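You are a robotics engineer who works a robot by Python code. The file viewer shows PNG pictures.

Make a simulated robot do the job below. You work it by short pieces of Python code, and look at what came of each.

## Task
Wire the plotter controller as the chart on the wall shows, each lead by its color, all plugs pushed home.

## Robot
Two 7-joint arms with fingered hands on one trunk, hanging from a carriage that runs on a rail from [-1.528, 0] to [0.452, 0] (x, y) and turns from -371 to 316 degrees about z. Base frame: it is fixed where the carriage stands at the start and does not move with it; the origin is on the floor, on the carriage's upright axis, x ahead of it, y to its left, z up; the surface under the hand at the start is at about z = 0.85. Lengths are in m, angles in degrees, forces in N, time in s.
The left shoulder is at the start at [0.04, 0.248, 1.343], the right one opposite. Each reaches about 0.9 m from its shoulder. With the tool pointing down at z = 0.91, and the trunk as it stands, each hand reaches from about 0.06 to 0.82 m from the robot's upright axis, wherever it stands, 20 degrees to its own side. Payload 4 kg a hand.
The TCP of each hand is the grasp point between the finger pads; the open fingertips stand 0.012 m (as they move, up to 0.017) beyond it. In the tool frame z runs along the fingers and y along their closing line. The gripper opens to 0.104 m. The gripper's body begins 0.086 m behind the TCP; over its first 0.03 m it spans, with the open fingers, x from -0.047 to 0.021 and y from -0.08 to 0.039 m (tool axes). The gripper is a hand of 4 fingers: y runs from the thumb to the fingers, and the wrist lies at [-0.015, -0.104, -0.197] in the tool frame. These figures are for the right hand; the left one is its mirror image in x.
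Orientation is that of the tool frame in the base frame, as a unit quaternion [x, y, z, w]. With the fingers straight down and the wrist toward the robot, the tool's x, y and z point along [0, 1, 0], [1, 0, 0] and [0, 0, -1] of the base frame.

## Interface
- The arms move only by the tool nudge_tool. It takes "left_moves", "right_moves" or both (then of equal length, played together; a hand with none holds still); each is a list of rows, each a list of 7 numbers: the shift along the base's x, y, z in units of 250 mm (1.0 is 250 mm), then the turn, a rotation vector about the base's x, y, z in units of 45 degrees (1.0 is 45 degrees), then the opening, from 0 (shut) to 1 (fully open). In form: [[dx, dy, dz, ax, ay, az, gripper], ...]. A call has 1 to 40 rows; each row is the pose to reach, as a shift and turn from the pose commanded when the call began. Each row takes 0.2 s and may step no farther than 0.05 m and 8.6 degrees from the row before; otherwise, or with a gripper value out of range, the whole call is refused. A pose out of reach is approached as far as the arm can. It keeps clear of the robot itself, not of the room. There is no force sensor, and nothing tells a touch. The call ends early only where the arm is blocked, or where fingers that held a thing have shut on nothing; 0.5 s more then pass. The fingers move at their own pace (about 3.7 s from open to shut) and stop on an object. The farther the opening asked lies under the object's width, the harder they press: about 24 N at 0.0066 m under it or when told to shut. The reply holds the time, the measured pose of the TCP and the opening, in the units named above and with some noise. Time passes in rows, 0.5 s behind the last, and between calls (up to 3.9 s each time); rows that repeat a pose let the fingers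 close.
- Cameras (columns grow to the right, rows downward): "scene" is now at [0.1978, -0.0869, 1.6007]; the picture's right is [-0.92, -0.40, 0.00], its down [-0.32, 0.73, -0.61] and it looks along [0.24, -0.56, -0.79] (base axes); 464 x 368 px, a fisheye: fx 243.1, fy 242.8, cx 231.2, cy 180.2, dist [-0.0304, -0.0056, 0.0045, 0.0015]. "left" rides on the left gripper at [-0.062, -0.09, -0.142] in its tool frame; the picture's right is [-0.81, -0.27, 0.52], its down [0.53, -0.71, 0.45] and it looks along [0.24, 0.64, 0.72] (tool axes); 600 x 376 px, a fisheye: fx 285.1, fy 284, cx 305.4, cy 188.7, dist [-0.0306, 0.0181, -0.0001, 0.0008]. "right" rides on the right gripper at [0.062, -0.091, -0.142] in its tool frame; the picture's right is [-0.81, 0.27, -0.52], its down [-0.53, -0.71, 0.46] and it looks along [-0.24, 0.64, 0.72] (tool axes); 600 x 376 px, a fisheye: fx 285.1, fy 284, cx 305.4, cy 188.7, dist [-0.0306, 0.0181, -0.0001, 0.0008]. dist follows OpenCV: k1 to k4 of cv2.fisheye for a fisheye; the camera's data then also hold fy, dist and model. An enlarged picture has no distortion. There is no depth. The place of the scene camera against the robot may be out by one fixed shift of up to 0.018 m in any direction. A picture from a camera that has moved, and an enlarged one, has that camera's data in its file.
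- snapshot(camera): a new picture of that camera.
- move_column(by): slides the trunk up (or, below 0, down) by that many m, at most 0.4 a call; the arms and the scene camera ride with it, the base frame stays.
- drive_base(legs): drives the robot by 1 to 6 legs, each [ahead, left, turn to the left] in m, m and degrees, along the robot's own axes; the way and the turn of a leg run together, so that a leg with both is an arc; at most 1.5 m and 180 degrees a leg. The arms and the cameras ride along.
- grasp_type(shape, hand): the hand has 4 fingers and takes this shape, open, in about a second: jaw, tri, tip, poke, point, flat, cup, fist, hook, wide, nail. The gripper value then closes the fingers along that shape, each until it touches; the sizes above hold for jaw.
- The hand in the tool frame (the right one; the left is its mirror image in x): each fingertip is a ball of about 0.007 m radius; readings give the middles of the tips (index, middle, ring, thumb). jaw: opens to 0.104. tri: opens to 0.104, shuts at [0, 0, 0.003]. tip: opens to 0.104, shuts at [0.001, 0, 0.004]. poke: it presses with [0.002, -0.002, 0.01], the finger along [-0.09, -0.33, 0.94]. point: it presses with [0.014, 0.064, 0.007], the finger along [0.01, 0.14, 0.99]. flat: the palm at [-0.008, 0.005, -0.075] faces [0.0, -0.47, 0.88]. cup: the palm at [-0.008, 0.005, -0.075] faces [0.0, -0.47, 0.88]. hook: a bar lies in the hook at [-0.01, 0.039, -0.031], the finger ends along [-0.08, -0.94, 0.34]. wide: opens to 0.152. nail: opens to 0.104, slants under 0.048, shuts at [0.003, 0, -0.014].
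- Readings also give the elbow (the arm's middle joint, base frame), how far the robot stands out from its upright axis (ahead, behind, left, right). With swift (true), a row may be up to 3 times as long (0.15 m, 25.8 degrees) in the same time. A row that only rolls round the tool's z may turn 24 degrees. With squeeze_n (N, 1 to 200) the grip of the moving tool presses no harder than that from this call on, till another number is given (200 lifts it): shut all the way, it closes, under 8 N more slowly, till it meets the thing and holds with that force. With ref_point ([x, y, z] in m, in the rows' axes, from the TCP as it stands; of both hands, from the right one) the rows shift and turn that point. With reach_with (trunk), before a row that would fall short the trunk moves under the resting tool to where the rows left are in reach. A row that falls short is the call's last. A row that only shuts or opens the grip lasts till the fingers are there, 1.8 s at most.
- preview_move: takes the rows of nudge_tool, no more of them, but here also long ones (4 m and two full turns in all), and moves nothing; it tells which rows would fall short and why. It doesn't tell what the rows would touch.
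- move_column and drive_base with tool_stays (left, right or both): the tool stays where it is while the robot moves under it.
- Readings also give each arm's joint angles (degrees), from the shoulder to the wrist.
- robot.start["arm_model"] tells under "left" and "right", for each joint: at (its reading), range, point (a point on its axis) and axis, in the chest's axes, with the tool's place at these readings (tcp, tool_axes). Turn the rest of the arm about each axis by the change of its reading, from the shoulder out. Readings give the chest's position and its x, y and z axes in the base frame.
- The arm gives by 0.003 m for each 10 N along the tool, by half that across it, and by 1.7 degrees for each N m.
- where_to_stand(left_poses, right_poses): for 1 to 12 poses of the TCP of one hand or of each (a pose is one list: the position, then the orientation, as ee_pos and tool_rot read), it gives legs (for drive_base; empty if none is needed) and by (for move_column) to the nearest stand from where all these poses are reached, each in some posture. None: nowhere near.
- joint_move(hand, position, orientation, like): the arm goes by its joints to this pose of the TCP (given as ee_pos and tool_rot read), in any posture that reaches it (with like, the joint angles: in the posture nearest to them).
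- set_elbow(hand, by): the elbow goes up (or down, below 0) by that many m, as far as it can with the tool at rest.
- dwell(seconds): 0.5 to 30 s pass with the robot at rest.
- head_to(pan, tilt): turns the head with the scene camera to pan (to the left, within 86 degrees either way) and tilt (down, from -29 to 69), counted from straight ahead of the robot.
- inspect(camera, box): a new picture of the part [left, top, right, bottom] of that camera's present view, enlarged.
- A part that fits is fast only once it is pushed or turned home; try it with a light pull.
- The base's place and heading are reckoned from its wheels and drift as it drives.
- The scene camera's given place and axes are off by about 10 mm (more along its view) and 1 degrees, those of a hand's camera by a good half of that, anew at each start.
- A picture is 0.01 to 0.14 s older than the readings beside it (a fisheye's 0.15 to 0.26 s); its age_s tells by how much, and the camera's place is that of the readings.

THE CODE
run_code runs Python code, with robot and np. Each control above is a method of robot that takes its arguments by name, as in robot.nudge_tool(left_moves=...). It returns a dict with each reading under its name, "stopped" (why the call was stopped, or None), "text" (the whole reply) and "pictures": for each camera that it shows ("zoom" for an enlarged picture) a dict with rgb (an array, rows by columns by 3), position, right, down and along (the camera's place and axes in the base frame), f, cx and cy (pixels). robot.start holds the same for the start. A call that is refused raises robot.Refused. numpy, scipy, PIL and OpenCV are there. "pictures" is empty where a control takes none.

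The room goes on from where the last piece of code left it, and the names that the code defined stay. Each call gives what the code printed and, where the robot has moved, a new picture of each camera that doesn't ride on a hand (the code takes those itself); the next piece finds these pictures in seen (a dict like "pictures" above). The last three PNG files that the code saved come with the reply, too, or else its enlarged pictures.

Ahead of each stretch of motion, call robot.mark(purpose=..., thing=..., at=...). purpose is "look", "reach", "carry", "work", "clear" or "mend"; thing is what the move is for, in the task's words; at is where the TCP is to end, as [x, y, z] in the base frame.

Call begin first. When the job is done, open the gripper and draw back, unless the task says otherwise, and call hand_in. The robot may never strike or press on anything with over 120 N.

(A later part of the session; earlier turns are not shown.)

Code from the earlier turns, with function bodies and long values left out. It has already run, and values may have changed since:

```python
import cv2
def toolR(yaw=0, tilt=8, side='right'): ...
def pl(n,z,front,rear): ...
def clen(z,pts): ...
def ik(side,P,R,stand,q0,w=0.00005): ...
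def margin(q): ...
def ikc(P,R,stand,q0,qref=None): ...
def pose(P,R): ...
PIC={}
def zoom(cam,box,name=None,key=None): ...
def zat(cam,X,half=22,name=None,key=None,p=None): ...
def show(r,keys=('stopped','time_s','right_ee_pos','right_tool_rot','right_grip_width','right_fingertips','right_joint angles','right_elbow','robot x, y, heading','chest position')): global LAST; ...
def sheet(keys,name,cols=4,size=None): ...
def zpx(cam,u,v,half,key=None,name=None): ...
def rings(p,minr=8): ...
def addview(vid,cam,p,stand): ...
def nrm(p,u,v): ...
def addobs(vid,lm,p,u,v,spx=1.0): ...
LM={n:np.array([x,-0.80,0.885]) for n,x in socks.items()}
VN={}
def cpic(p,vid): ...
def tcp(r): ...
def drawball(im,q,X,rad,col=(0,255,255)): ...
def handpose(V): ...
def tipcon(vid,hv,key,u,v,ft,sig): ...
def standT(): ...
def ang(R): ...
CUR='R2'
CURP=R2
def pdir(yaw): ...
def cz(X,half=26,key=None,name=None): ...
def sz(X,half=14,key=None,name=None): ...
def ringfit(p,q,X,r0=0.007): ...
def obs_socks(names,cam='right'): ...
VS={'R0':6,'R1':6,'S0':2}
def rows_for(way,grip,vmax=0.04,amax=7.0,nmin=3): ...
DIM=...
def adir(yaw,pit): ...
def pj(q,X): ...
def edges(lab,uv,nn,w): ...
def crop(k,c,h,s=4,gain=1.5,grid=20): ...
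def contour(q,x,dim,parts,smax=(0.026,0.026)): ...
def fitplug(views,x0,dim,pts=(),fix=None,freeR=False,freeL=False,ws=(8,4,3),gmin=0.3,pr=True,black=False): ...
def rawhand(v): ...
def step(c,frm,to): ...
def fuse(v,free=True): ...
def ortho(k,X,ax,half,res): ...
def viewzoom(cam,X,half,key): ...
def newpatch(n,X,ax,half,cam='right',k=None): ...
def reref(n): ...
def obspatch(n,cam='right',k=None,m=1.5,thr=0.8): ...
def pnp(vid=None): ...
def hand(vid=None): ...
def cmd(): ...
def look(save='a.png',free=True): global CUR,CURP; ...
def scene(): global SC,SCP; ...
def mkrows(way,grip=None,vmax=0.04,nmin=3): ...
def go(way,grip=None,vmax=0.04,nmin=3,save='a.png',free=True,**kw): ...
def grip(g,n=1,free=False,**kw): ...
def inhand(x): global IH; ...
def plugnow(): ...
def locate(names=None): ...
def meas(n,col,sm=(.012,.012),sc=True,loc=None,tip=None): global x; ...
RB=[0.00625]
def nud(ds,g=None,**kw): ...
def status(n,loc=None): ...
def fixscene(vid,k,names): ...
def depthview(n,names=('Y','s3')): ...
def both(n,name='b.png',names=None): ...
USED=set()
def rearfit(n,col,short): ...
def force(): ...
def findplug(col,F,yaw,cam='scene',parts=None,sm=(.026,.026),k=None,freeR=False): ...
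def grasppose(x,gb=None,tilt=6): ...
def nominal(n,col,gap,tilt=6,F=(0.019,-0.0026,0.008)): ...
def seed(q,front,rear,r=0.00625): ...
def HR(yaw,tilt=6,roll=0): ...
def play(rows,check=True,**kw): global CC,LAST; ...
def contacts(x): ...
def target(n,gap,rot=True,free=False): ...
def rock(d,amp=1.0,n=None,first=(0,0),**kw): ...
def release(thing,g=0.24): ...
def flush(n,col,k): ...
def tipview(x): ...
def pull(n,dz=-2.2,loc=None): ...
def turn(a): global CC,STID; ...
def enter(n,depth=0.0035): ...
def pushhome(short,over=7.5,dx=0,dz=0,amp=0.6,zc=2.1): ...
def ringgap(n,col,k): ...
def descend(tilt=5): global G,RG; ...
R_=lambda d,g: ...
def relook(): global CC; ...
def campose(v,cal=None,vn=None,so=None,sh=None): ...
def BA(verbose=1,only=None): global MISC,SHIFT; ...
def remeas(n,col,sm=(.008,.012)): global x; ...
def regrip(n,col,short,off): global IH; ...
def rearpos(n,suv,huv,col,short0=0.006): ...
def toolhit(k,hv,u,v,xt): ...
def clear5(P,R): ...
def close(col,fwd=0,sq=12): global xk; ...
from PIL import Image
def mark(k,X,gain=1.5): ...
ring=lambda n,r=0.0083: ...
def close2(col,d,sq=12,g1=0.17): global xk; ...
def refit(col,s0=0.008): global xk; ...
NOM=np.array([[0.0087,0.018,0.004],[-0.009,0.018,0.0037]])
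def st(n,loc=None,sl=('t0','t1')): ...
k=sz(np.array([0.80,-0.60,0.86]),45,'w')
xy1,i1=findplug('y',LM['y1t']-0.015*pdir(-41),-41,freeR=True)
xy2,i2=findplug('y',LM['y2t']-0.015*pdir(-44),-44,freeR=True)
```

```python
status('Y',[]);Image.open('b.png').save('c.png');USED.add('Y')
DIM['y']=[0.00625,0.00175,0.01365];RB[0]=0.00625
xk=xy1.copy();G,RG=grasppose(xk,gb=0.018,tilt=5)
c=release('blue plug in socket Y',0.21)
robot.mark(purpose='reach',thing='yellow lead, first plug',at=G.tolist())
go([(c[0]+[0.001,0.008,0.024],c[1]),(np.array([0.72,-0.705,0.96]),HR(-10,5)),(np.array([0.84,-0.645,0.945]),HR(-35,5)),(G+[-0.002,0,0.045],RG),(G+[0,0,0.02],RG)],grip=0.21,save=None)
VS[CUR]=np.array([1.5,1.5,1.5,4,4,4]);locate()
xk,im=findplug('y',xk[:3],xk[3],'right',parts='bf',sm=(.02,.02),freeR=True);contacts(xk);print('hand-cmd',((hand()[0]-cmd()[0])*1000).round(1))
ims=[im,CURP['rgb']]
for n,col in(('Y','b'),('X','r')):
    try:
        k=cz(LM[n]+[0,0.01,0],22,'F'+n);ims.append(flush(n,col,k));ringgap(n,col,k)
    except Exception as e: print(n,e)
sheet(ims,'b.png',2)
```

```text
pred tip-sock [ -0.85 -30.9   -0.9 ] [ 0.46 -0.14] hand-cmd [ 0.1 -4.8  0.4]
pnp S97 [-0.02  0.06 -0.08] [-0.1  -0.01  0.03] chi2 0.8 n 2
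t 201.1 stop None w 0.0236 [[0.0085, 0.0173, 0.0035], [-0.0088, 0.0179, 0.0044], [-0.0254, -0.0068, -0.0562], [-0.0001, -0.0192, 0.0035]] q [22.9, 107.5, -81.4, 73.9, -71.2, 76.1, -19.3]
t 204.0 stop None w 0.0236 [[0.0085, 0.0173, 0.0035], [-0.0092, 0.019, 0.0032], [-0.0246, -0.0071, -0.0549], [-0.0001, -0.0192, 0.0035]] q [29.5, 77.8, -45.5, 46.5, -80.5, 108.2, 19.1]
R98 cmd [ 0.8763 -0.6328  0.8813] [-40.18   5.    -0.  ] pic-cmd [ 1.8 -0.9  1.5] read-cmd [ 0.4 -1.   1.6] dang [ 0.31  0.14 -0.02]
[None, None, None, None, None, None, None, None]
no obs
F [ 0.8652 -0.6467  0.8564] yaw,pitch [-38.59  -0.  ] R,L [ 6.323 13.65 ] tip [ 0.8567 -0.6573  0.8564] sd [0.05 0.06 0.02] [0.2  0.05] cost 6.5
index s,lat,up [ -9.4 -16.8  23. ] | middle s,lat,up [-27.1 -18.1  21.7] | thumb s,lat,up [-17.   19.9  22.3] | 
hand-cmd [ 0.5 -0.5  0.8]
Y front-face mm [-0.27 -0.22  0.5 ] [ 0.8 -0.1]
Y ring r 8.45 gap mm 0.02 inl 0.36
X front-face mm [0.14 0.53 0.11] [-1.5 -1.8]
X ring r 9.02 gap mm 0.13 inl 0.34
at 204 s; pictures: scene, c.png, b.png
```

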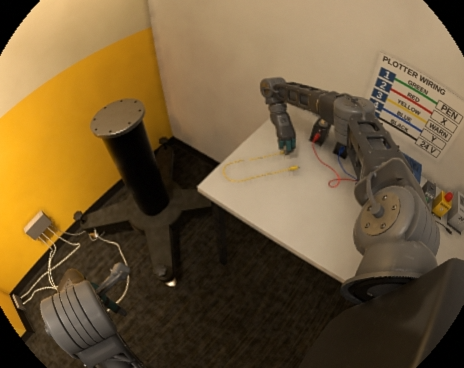

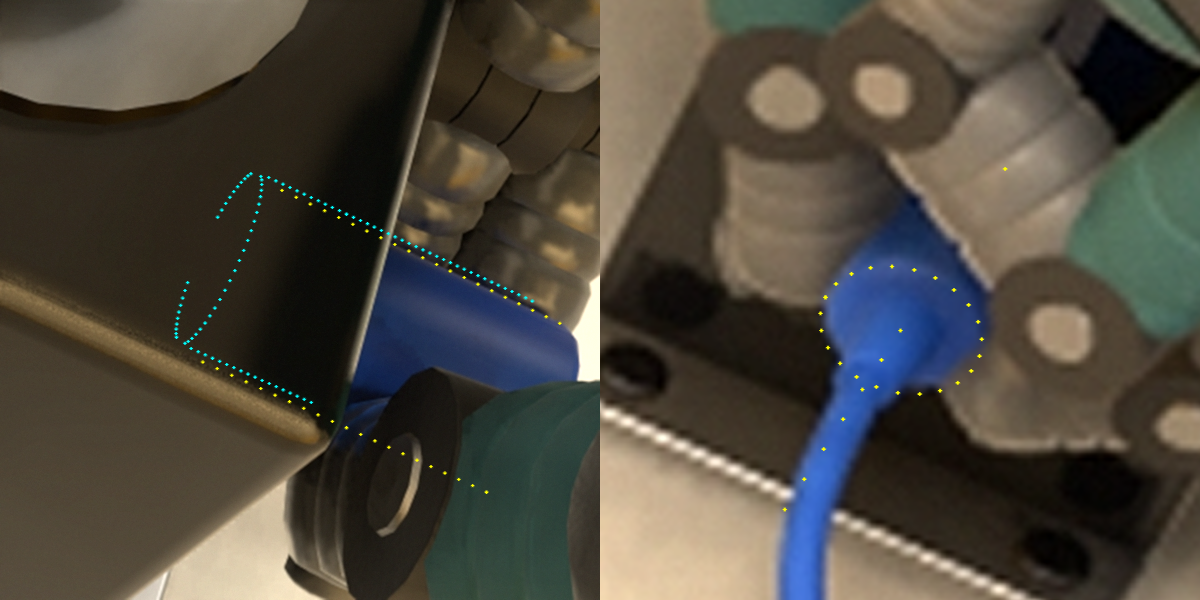

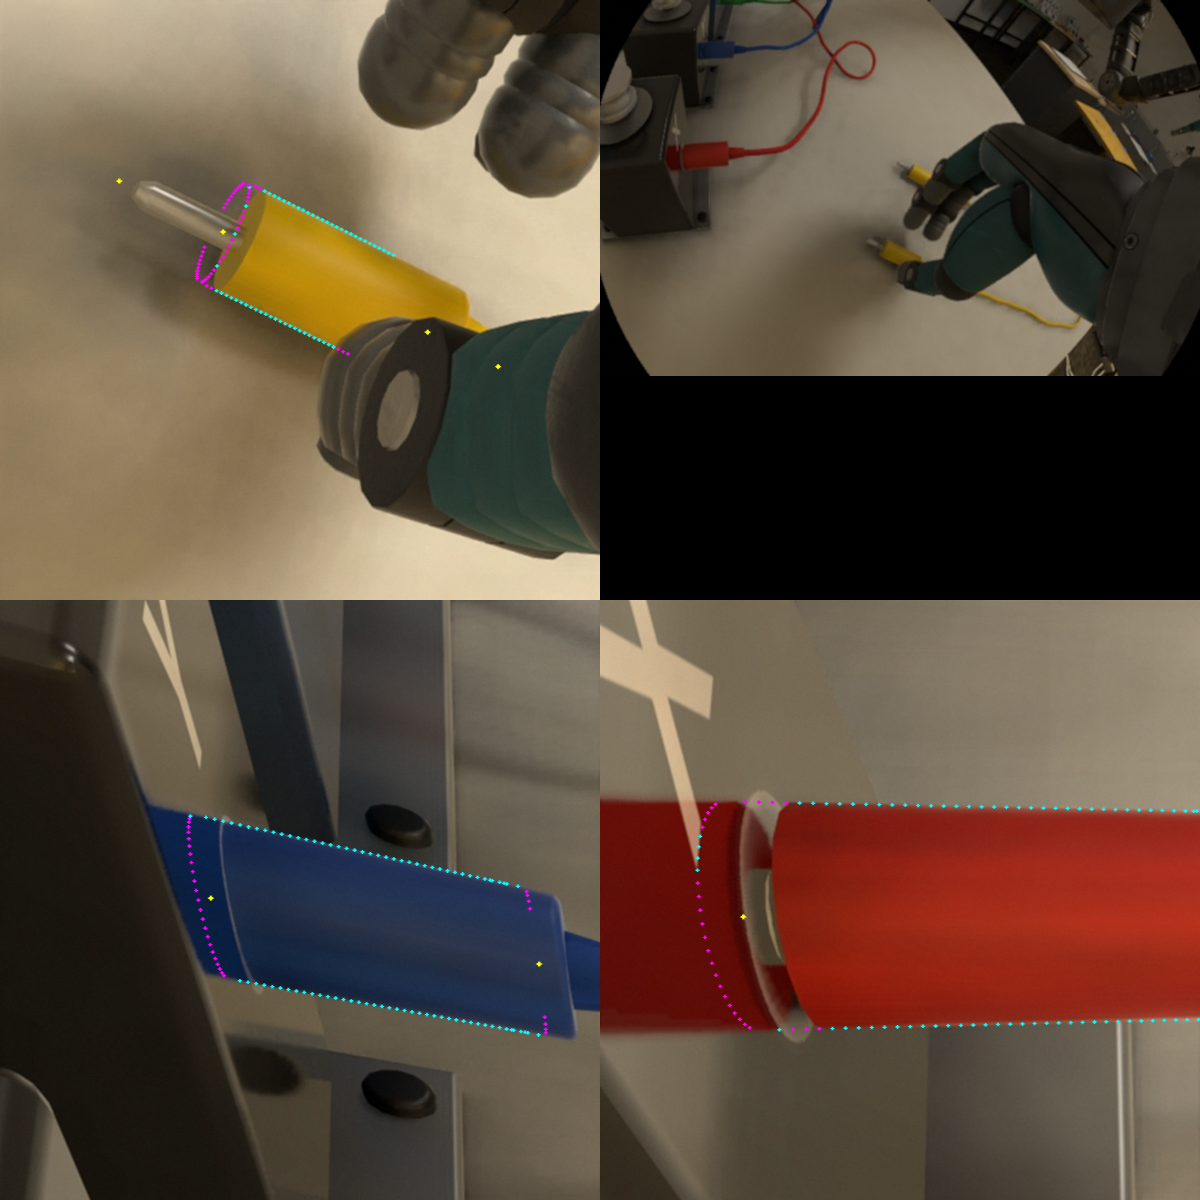

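```python
ims=[]
for n,h in(('X',20),('Y',14),('s1',10)):
    try: k=cz(LM[n]+[0,0.008,0],h,'G'+n);ims.append(np.clip(PIC[k]['rgb']*1.5,0,255).astype(np.uint8))
    except Exception as e: print(n,e)
k=sz(LM['X']+[0,0.01,0],12,'GX');ims.append(crop(k,(232,232),50,6))
sheet(ims,'b.png',2)
print([k for k in PIC if k.split('_')[0] in('R46','R47','R48','S46','S47','S48','R49','S49','R53','S53')])
print(cpic(CURP,CUR)['position'])
```

```text
['R46', 'R46_t0', 'R46_t1', 'R46_t2', 'R46_t3', 'R46_t4', 'R46_t5', 'R46_p', 'S46_z', 'R47', 'R47_t0', 'R47_t1', 'R47_t2', 'R47_t3', 'R47_t4', 'R47_t5', 'R47_p', 'S47_z', 'S47_g', 'S47_f', 'R48', 'R48_Y', 'R48_s3', 'R48_s4', 'R48_t3', 'R48_t4', 'R48_t5', 'R48_f', 'R48_h', 'S48_h', 'R48_h2', 'S48_g', 'R48_g', 'R49', 'R49_Y', 'R49_s3', 'R49_s4', 'R49_t5', 'R49_f', 'S49_g', 'R53', 'R53_p']
[ 0.9113 -0.7376  1.0321]
at 204 s; pictures: b.png
```

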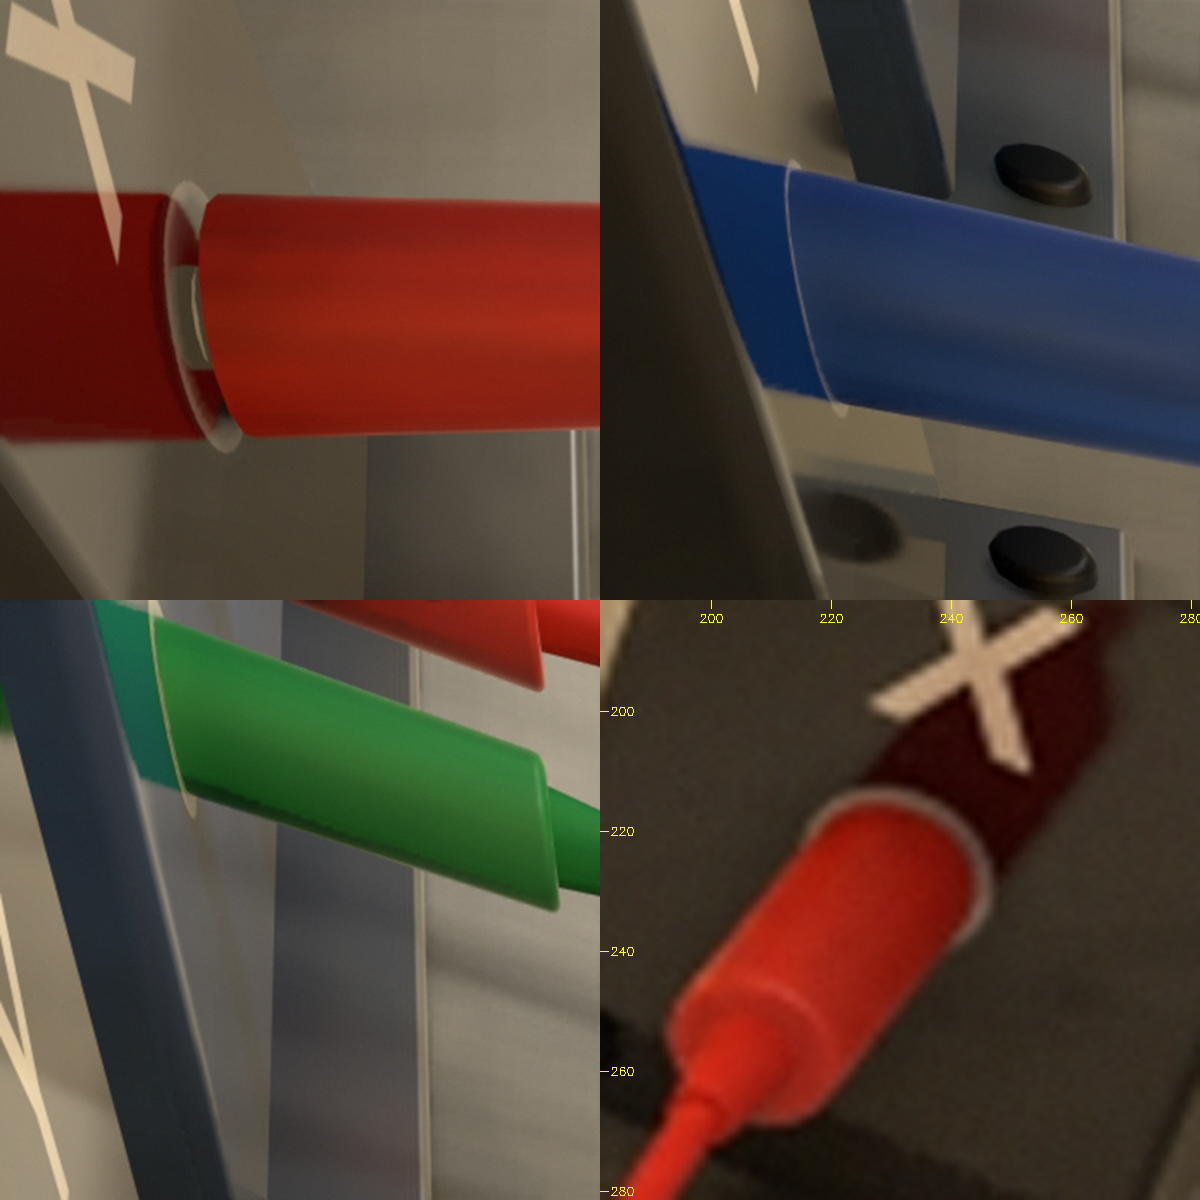

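```python
addobs('R98','X','R98_GX',207,317,1.5);addobs('R98','Y','R98_GY',218,288,2.0);pnp();off=hand()[0]-cmd()[0];print('hand-cmd',(off*1000).round(1))
xy1b,im=findplug('y',xy1[:3],xy1[3],'right',parts='bf',sm=(.02,.016),freeR=True);contacts(xy1b);HOVY=(cmd(),off.copy())
im47=crop('S47_z',pj(cpic(PIC['S47_z'],'S47'),LM['X']+[0,0.01,0]),50,6)
RB[0]=0.00752;sh=0.0019
P=LM['X']+[-0.001,sh+0.0195,0.003]-np.array([0,-0.0025,0.0006]);c=cmd()
robot.mark(purpose='mend',thing='red plug not fully home in socket X',at=P.tolist())
go([(c[0]+[-0.008,-0.012,0.035],HR(-34,5)),(P+[0.012,0.03,0.05],HR(-8,6)),(P+[0,0.004,0.026],HR(-3,6)),(P,HR(-3,6))],grip=0.22,vmax=0.03,save=None)
VS[CUR]=np.array([1.5,1.5,1.5,4,4,4]);locate();Pn,Rn=hand();IH=(Rn.T@(LM['X']+[0,sh,0]-Pn),Rn.T@adir(0,0),DIM['r'][2]);contacts(plugnow())
print([obspatch(m,'scene') for m in('t0','t1')]);status('X',[]);force()
sheet([im,im47],'c.png',2)
```

```text
pnp R98 [-0.04 -0.06  0.01] [-0.85 -2.33 -0.79] chi2 2.0 n 2
hand-cmd [-0.2 -2.9 -0.1]
F [ 0.8661 -0.6479  0.8563] yaw,pitch [-38.47   0.01] R,L [ 6.281 13.65 ] tip [ 0.8576 -0.6586  0.8563] sd [0.02 0.03 0.02] [0.16 0.05] cost 2.0
index s,lat,up [ -7.4 -17.3  22.1] | middle s,lat,up [-25.1 -18.5  20.9] | thumb s,lat,up [-15.   19.5  21.4] | 
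t 206.3 stop None w 0.0243 [[0.0077, 0.0193, 0.0045], [-0.0092, 0.019, 0.0032], [-0.0246, -0.0071, -0.0549], [-0.0001, -0.0192, 0.0035]] q [18.9, 90.3, -54.5, 52.4, -86.8, 94.5, -20.6]
R99 cmd [ 0.802  -0.7521  0.8924] [-3.  6. -0.] pic-cmd [ 2.  -2.   1.2] read-cmd [ 0.6 -1.7 -0.6] dang [0.29 0.21 0.05]
[('t0', 0.98, [4.9, 2.0, 0.0]), ('t1', 0.97, [5.4, 2.0, 0.0]), ('t2', 0.97, [5.8, 2.0, 0.0]), ('t3', 0.96, [6.4, 2.0, 0.0]), ('t4', 0.97), None, None, None]
pnp R99 [-0.03  0.01  0.04] [-0.91 -1.89  1.29] chi2 1.7 n 4
index s,lat,up [-11.9 -21.    0.2] | middle s,lat,up [-28.8 -19.9  -0.3] | thumb s,lat,up [-17.9  17.8   0.3] | 
[('t0', 0.22), ('t1', 0.24)]
pred tip-sock [  0.  -27.9   0. ] [-0.  0.] hand-cmd [-0.3 -2.9  1.4]
no obs
gauge N (x,y) 0 0
at 206 s; pictures: scene, b.png, c.png
```

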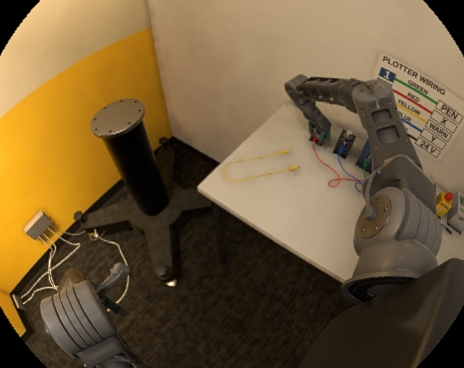

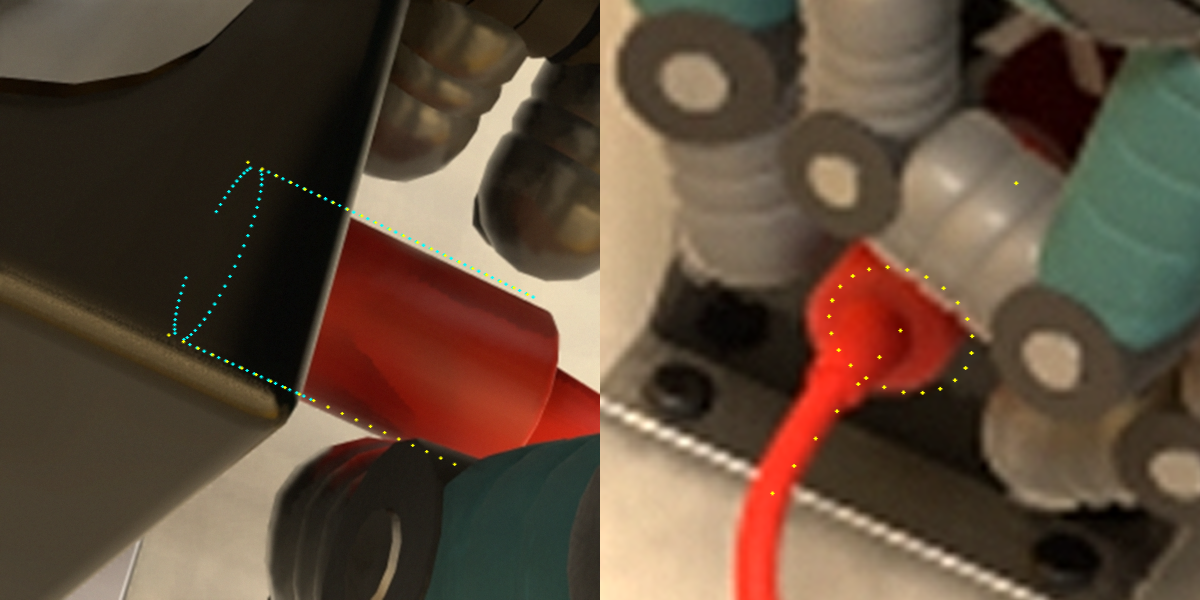

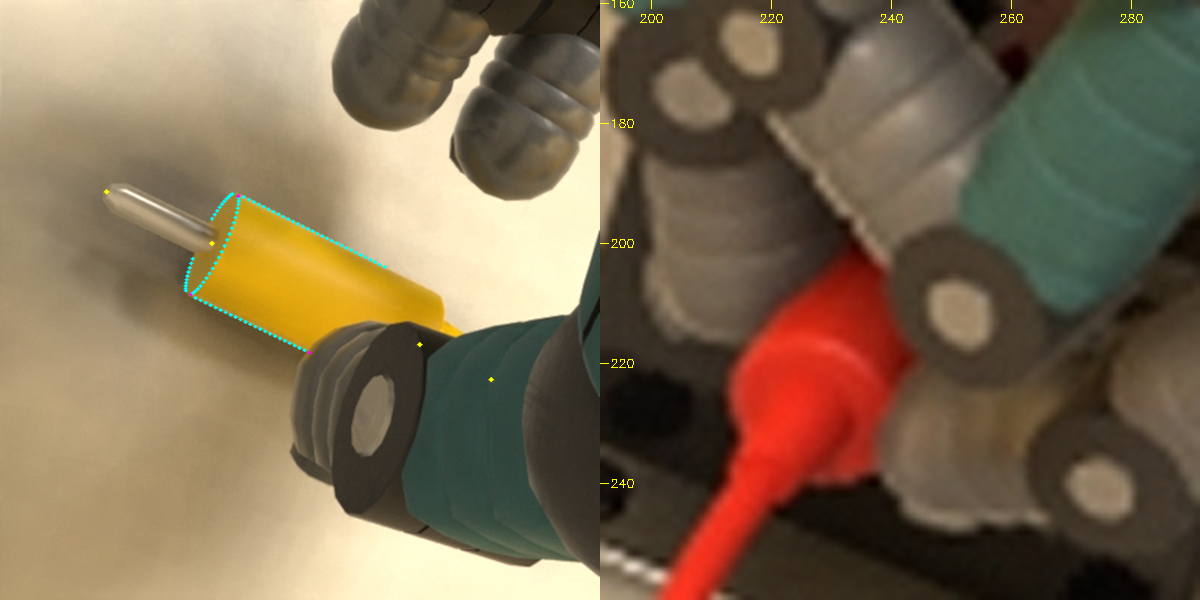

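```python
Q,_=standT();VN0=VN['S97'].copy()
def dv(n,k=None):
    k=k or sz(LM[n]+[0,0.03,0],12);v=k.split('_')[0];q=cpic(PIC[k],v);uv=pj(q,LM[n]+[0,0.028,0])
    M=np.array([[5,0,300-5*uv[0]],[0,5,330-5*uv[1]]]);im=cv2.warpAffine(np.clip(q['rgb']*1.7,0,255).astype(np.uint8),M,(600,600),flags=cv2.INTER_CUBIC)
    th=np.linspace(0,2*np.pi,24);pts=np.r_[[LM[n]+[0,s,0] for s in np.r_[0,np.arange(0.028,0.06,0.005)]],LM[n]+np.c_[RB[0]*np.cos(th),0*th+0.028,RB[0]*np.sin(th)]]
    for t in (pj(q,pts)-uv)*5+[300,330]: cv2.circle(im,tuple(np.round(t*8).astype(int)),11,(0,255,255),-1,cv2.LINE_AA,3)
    return im
VN['S99']=VN0.copy();imA=dv('X')
robot.mark(purpose='work',thing='push red plug home in socket X',at=(cmd()[0]+[0.001,-0.004,0]).tolist())
play([R_((0.7,0,-0.3),0.2),R_((0.7,0,-0.3),0.0)],False,squeeze_n=200)
rock((0,-10.5,3.0),amp=0.6,n=6,squeeze_n=200);VS[CUR]=np.array([1.5,1.5,1.5,4,4,4]);locate();VN[SC]=VN0.copy();status('X',[]);force()
sheet([imA,dv('X')],'c.png',2)
```

```text
t 208.1 stop None w 0.009 [[0.0062, 0.0099, 0.0042], [-0.0074, 0.0092, 0.0032], [-0.0249, -0.0075, -0.0617], [0.0, -0.0137, 0.0021]] q [19.0, 90.1, -54.4, 52.3, -87.1, 94.6, -20.5]
t 209.6 stop None w 0.0093 [[0.0084, 0.0099, 0.0043], [-0.0123, 0.0089, 0.0031], [-0.025, -0.0052, -0.0651], [0.0003, -0.0125, 0.0021]] q [19.6, 89.0, -53.6, 49.8, -88.0, 95.4, -22.6]
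R100 cmd [ 0.8027 -0.7626  0.8951] [-3.  6. -0.] pic-cmd [ 4.1  6.9 -3.6] read-cmd [ 1.5  8.6 -4.7] dang [ 0.52 -0.51 -0.02]
[('t0', 0.98, [4.4, 1.0, 0.0]), ('t1', 0.97, [4.4, 0.8, 0.0]), ('t2', 0.97, [4.2, 0.6, 0.0]), ('t3', 0.96, [4.1, 0.5, 0.0]), ('t4', 0.98, [4.0, 0.2, 0.0]), None, None, None]
pnp R100 [-0.03 -0.11 -0.24] [-2.08 -2.34  1.46] chi2 6.3 n 5
pred tip-sock [  2.35 -29.73  -2.18] [ 0.09 -0.61] hand-cmd [ 1.2  5.7 -2.9]
no obs
gauge N (x,y) -7 37
at 210 s; pictures: scene, b.png, c.png
```

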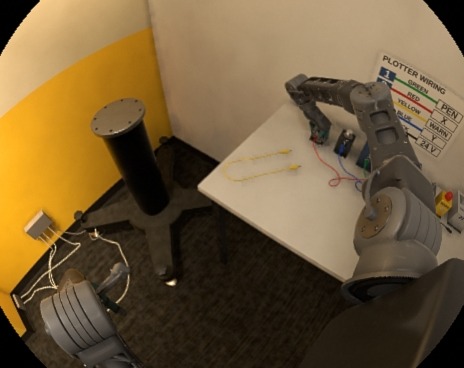

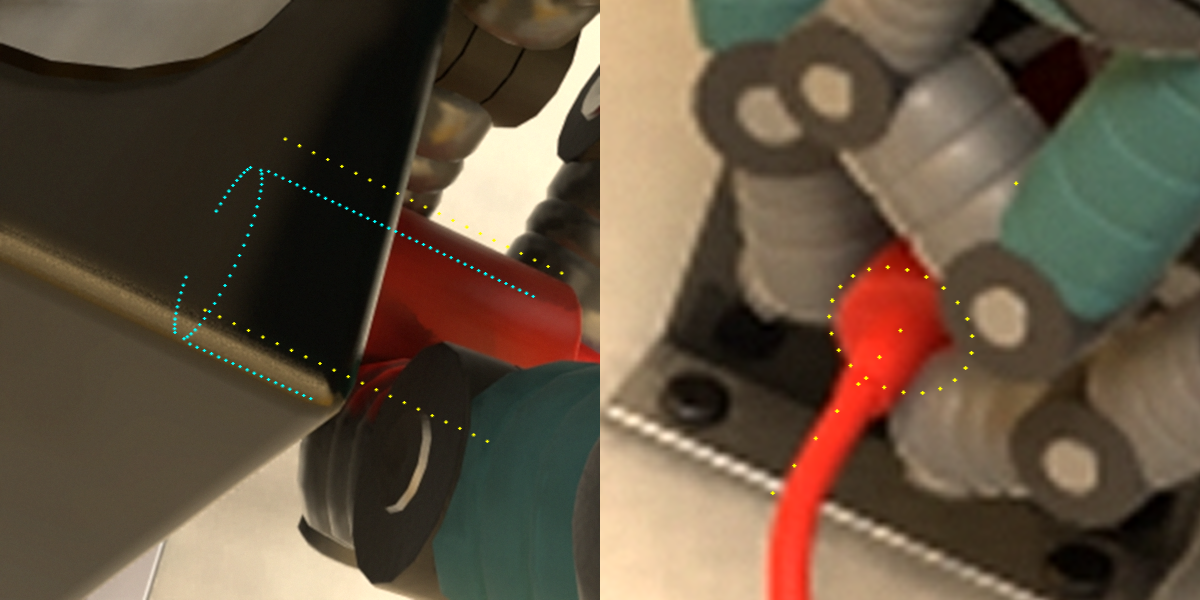

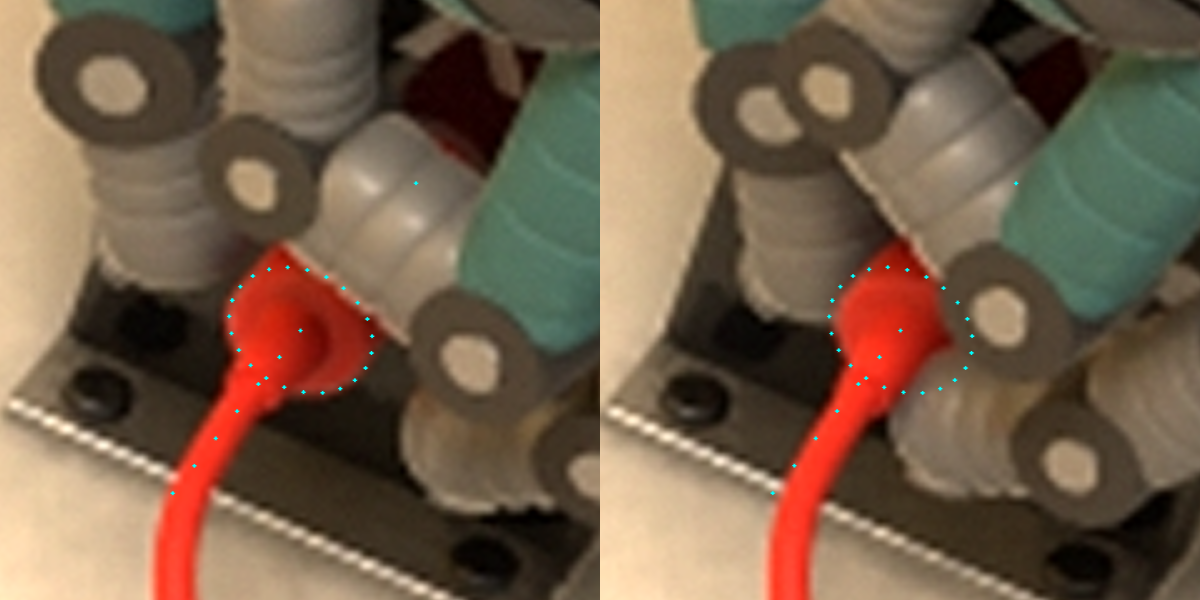

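```python
rock((0,-1.0,0.3),amp=0.7,n=3,first=(-1.2,1.3));VS[CUR]=np.array([1.5,1.5,1.5,4,4,4]);locate();VN[SC]=VN0.copy();status('X',[]);force()
sheet([imA,dv('X')],'c.png',2)
```

```text
t 210.6 stop None w 0.0083 [[0.0122, 0.0088, 0.0038], [-0.012, 0.0084, 0.0025], [-0.025, -0.0052, -0.0651], [-0.0001, -0.0142, 0.0023]] q [19.4, 89.1, -53.7, 49.6, -87.3, 95.3, -22.4]
R101 cmd [ 0.8015 -0.7636  0.8967] [-3.  6. -0.] pic-cmd [ 3.5  9.4 -5.4] read-cmd [ 1.4  9.6 -6.9] dang [-0.22 -0.73 -0.2 ]
[('t0', 0.97, [6.0, 1.8, 0.0]), ('t1', 0.96, [6.8, 1.9, 0.0]), ('t2', 0.81), ('t3', 0.67), ('t4', 0.45), None, None, None]
pnp R101 [-0.02  0.08  0.09] [-0.45 -1.64  1.37] chi2 1.7 n 2
pred tip-sock [  1.3  -28.74  -2.51] [-0.3  -0.83] hand-cmd [ 1.7  7.7 -4.7]
no obs
gauge N (x,y) -8 49
at 211 s; pictures: scene, b.png, c.png
```

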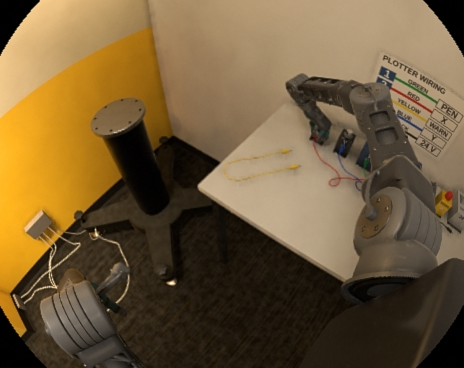

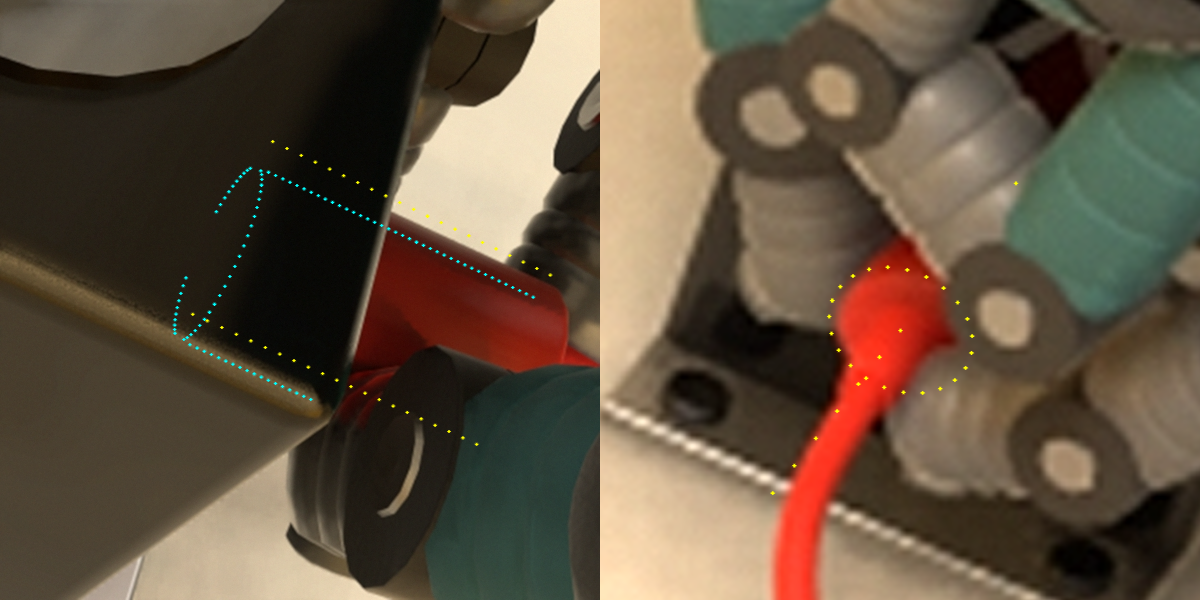

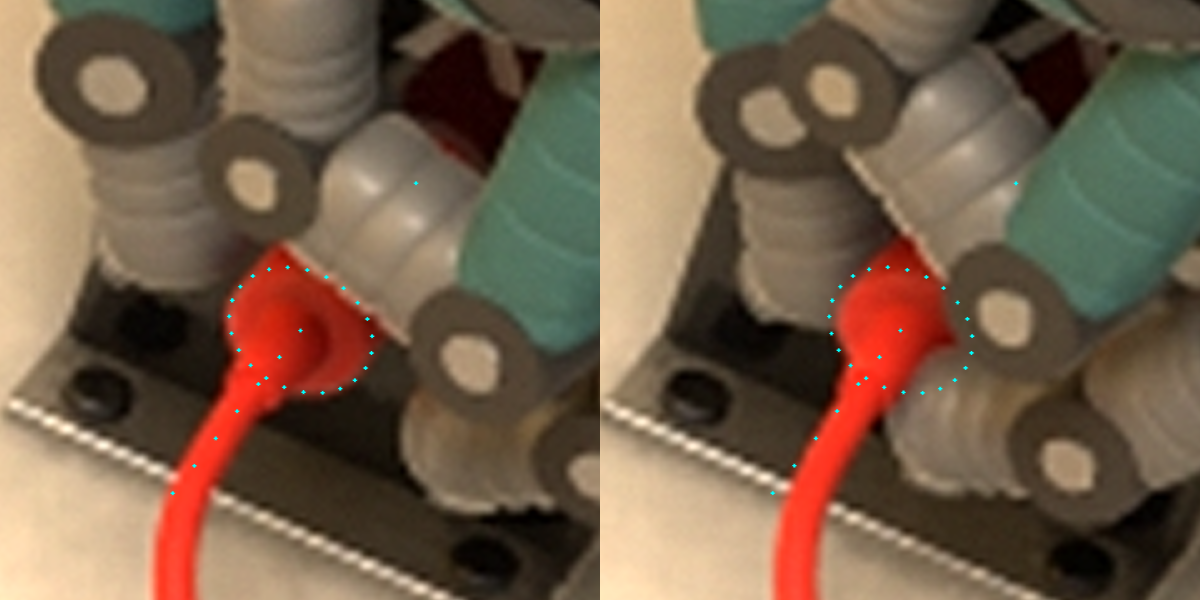

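```python
robot.mark(purpose='work',thing='light pull on red plug in socket X',at=(cmd()[0]+[0,0.0115,-0.0045]).tolist())
nud([(0.2,4.5,-1.8),(0.3,8.7,-3.6),(0.3,11.4,-4.4)]);VS[CUR]=np.array([1.5,1.5,1.5,4,4,4]);locate();VN[SC]=VN0.copy();status('X',[]);force()
sheet([imA,dv('X')],'c.png',2)
```

```text
t 211.7 stop None w 0.0083 [[0.0107, 0.0103, 0.0046], [-0.0087, 0.0077, 0.0024], [-0.025, -0.0052, -0.0651], [0.0032, -0.0126, 0.0027]] q [18.6, 90.3, -54.4, 52.5, -86.2, 94.1, -20.6]
R102 cmd [ 0.8018 -0.7522  0.8923] [-3.  6. -0.] pic-cmd [ 3.   0.7 -1.6] read-cmd [ 1.8  0.8 -2.7] dang [ 0.1  -0.13 -0.24]
[('t0', 0.99, [3.6, 0.9, 0.0]), ('t1', 0.97, [3.6, 0.8, 0.0]), ('t2', 0.96, [3.5, 0.7, 0.0]), ('t3', 0.97, [3.4, 0.6, 0.0]), None, None, None, None]
pnp R102 [-0.02 -0.08 -0.1 ] [-1.48 -1.44  1.19] chi2 2.4 n 4
pred tip-sock [  1.26 -25.61  -2.85] [-0.15 -0.23] hand-cmd [ 1.2 -0.6 -1.1]
no obs
gauge N (x,y) 0 12
at 212 s; pictures: scene, b.png, c.png
```

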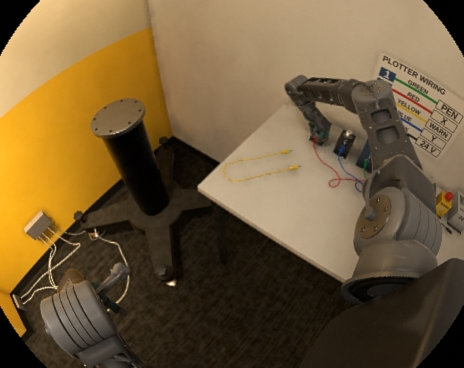

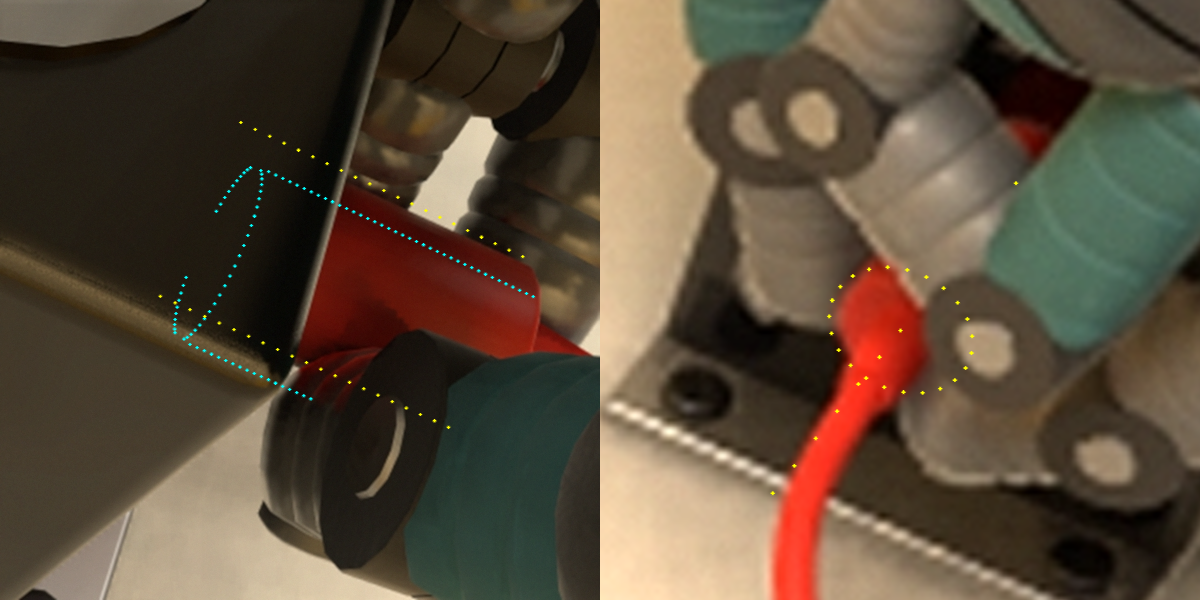

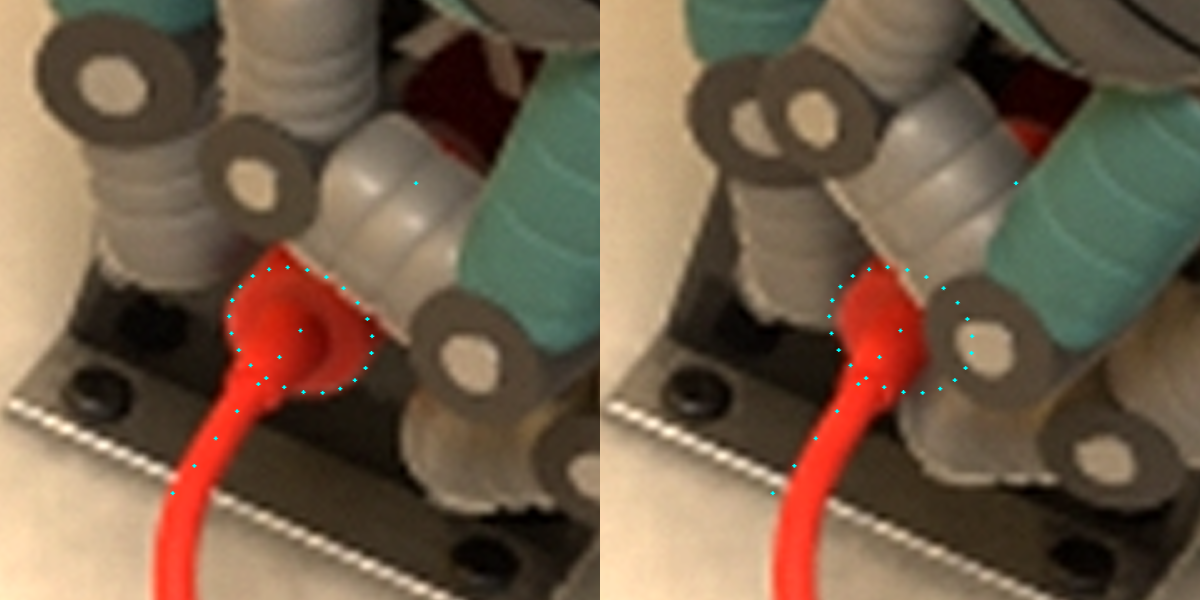

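```python
RB[0]=0.00625;xk=xy1b.copy();G,RG=grasppose(xk,gb=0.0178,tilt=5);G=G-HOVY[1]*[1,1,0]
c=release('red plug in socket X',0.21)
robot.mark(purpose='reach',thing='yellow lead, first plug',at=G.tolist())
go([(c[0]+[0.001,0.006,0.026],c[1]),(c[0]+[0.02,0.04,0.048],HR(-12,5)),(G+[-0.006,-0.01,0.048],RG),(G+[0,0,0.02],RG)],grip=0.2,save=None)
VS[CUR]=np.array([1.5,1.5,1.5,4,4,4]);VN[CUR]=VN['R98'].copy()
xk,im=findplug('y',xk[:3],xk[3],'right',parts='bf',sm=(.02,.016));contacts(xk);print('hand-cmd',((hand()[0]-cmd()[0])*1000).round(1))
ims=[im,CURP['rgb']]
for n,h in(('X',20),('Y',14)):
    k=cz(LM[n]+[0,0.008,0],h,'G'+n);ims.append(np.clip(PIC[k]['rgb']*1.5,0,255).astype(np.uint8))
sheet(ims,'b.png',2)
```

```text
t 212.8 stop None w 0.0232 [[0.0092, 0.0182, 0.0045], [-0.0083, 0.0175, 0.0039], [-0.0254, -0.0086, -0.058], [-0.0002, -0.0182, 0.0035]] q [18.6, 90.4, -54.4, 52.5, -86.4, 94.2, -20.7]
t 215.3 stop None w 0.0213 [[0.0092, 0.0182, 0.0045], [-0.0078, 0.0169, 0.0044], [-0.0244, -0.0075, -0.0552], [-0.0002, -0.0182, 0.0035]] q [32.4, 78.3, -50.1, 46.7, -78.5, 107.5, 19.7]
R103 cmd [ 0.8766 -0.6304  0.8813] [-40.47   5.    -0.  ] pic-cmd [ 0.7 -1.4  1. ] read-cmd [ 0.5 -2.4  0.2] dang [ 0.17  0.22 -0.01]
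F [ 0.8664 -0.6473  0.8563] yaw,pitch [-38.26   0.  ] R,L [ 6.268 13.65 ] tip [ 0.8579 -0.658   0.8563] sd [0.03 0.03 0.01] [0.16 0.05] cost 2.9
index s,lat,up [ -7.8 -19.2  20.7] | middle s,lat,up [-24.7 -17.3  19.3] | thumb s,lat,up [-15.9  17.5  21. ] | 
hand-cmd [-0.4 -3.4 -0.6]
at 215 s; pictures: scene, b.png
```

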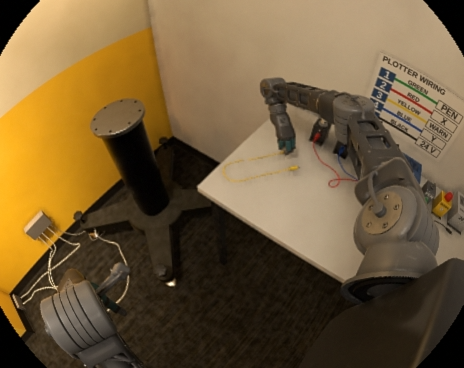

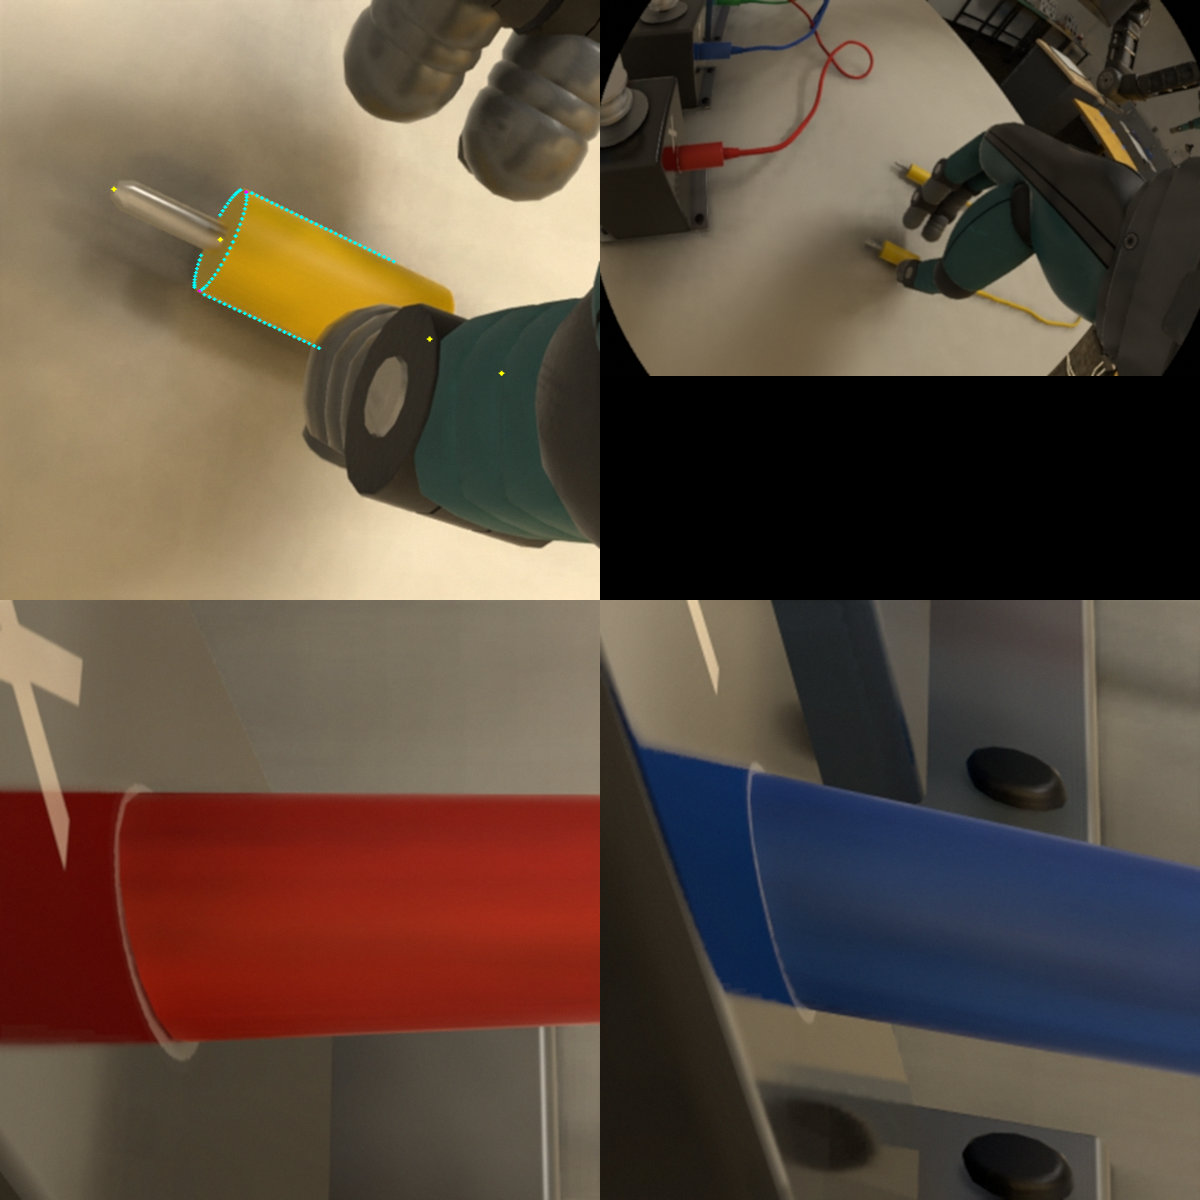

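```python
c=cmd();G=c[0]-0.0004*pdir(-38);G[2]=0.8605
go([(G,HR(-40.3,4.5))],vmax=0.012,free=False,save=None);VN[CUR]=VN['R98'].copy()
xk,im=findplug('y',xk[:3],xk[3],'right',parts='bf',sm=(.012,.012));contacts(xk);force()
P,R=hand();s_=[(P+R@NOM[i]-xk[:3])@adir(*xk[3:5]) for i in (0,1)];print(s_)
if s_[1]>-0.0275 and s_[0]<-0.007:
    play([[0,0,0,0,0,0,0]],False,squeeze_n=14);look(None,False);VN[CUR]=VN['R98'].copy();im2=refit('y',0.008);sheet([im,im2],'b.png',2)
else: sheet([im],'b.png',1)
```

```text
t 216.5 stop None w 0.0219 [[0.0092, 0.0182, 0.0045], [-0.008, 0.017, 0.0031], [-0.0244, -0.0075, -0.0552], [-0.0002, -0.0182, 0.0035]] q [32.3, 76.0, -50.4, 43.7, -79.3, 106.2, 17.9]
R104 cmd [ 0.8768 -0.6301  0.8605] [-40.3   4.5  -0. ] pic-cmd [ 3.2 -1.6  2.1] read-cmd [ 0.6 -1.7  1.3] dang [-0.02  0.15 -0.14]
F [ 0.8676 -0.6489  0.8563] yaw,pitch [-38.13   0.01] R,L [ 6.244 13.65 ] tip [ 0.8591 -0.6596  0.8563] sd [0.03 0.03 0.02] [0.22 0.05] cost 3.1
index s,lat,up [ -9.2 -19.3   1.2] | middle s,lat,up [-26.4 -17.5   1.2] | thumb s,lat,up [-17.2  17.4   1.6] | 
gauge N (x,y) 2 -2
[np.float64(-0.009711450744216138), np.float64(-0.027364963377374877)]
t 218.1 stop None w 0.0083 [[0.0087, 0.0094, 0.0041], [-0.0075, 0.0097, 0.0028], [-0.0252, -0.0069, -0.0621], [0.0001, -0.0116, 0.0023]] q [32.3, 76.0, -50.4, 43.6, -79.4, 106.1, 17.9]
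R105 cmd [ 0.8768 -0.6301  0.8605] [-40.3   4.5  -0. ] pic-cmd [ 4.  -2.7  1.5] read-cmd [ 0.5 -3.1  2.5] dang [-0.02  0.29 -0.18]
F [ 0.8704 -0.6475  0.8563] yaw,pitch [-39.25   0.  ] R,L [ 6.248 13.65 ] tip [ 0.8618 -0.6581  0.8563] sd [0.08 0.06 0.02] [0.75 0.05] cost 6.4
F [ 0.8687 -0.6498  0.8563] yaw,pitch [-38.14   0.01] R,L [ 6.259 13.65 ] tip [ 0.8602 -0.6605  0.8563] sd [0.03 0.03 0.02] [0.26 0.05] cost 6.7
F [ 0.8687 -0.6498  0.8563] yaw,pitch [-38.13   0.01] R,L [ 6.259 13.65 ] tip [ 0.8602 -0.6605  0.8563] sd [0.03 0.03 0.02] [0.26 0.05] cost 5.8
index s,lat,up [ -8.6 -10.9   1.9] | middle s,lat,up [-24.9 -10.6   1.9] | thumb s,lat,up [-16.6  10.4   3.1] | 
in hand F [ 0.0167 -0.0019  0.0067] axis [ 0.9958 -0.0375  0.0831]
at 218 s; pictures: scene, b.png
```

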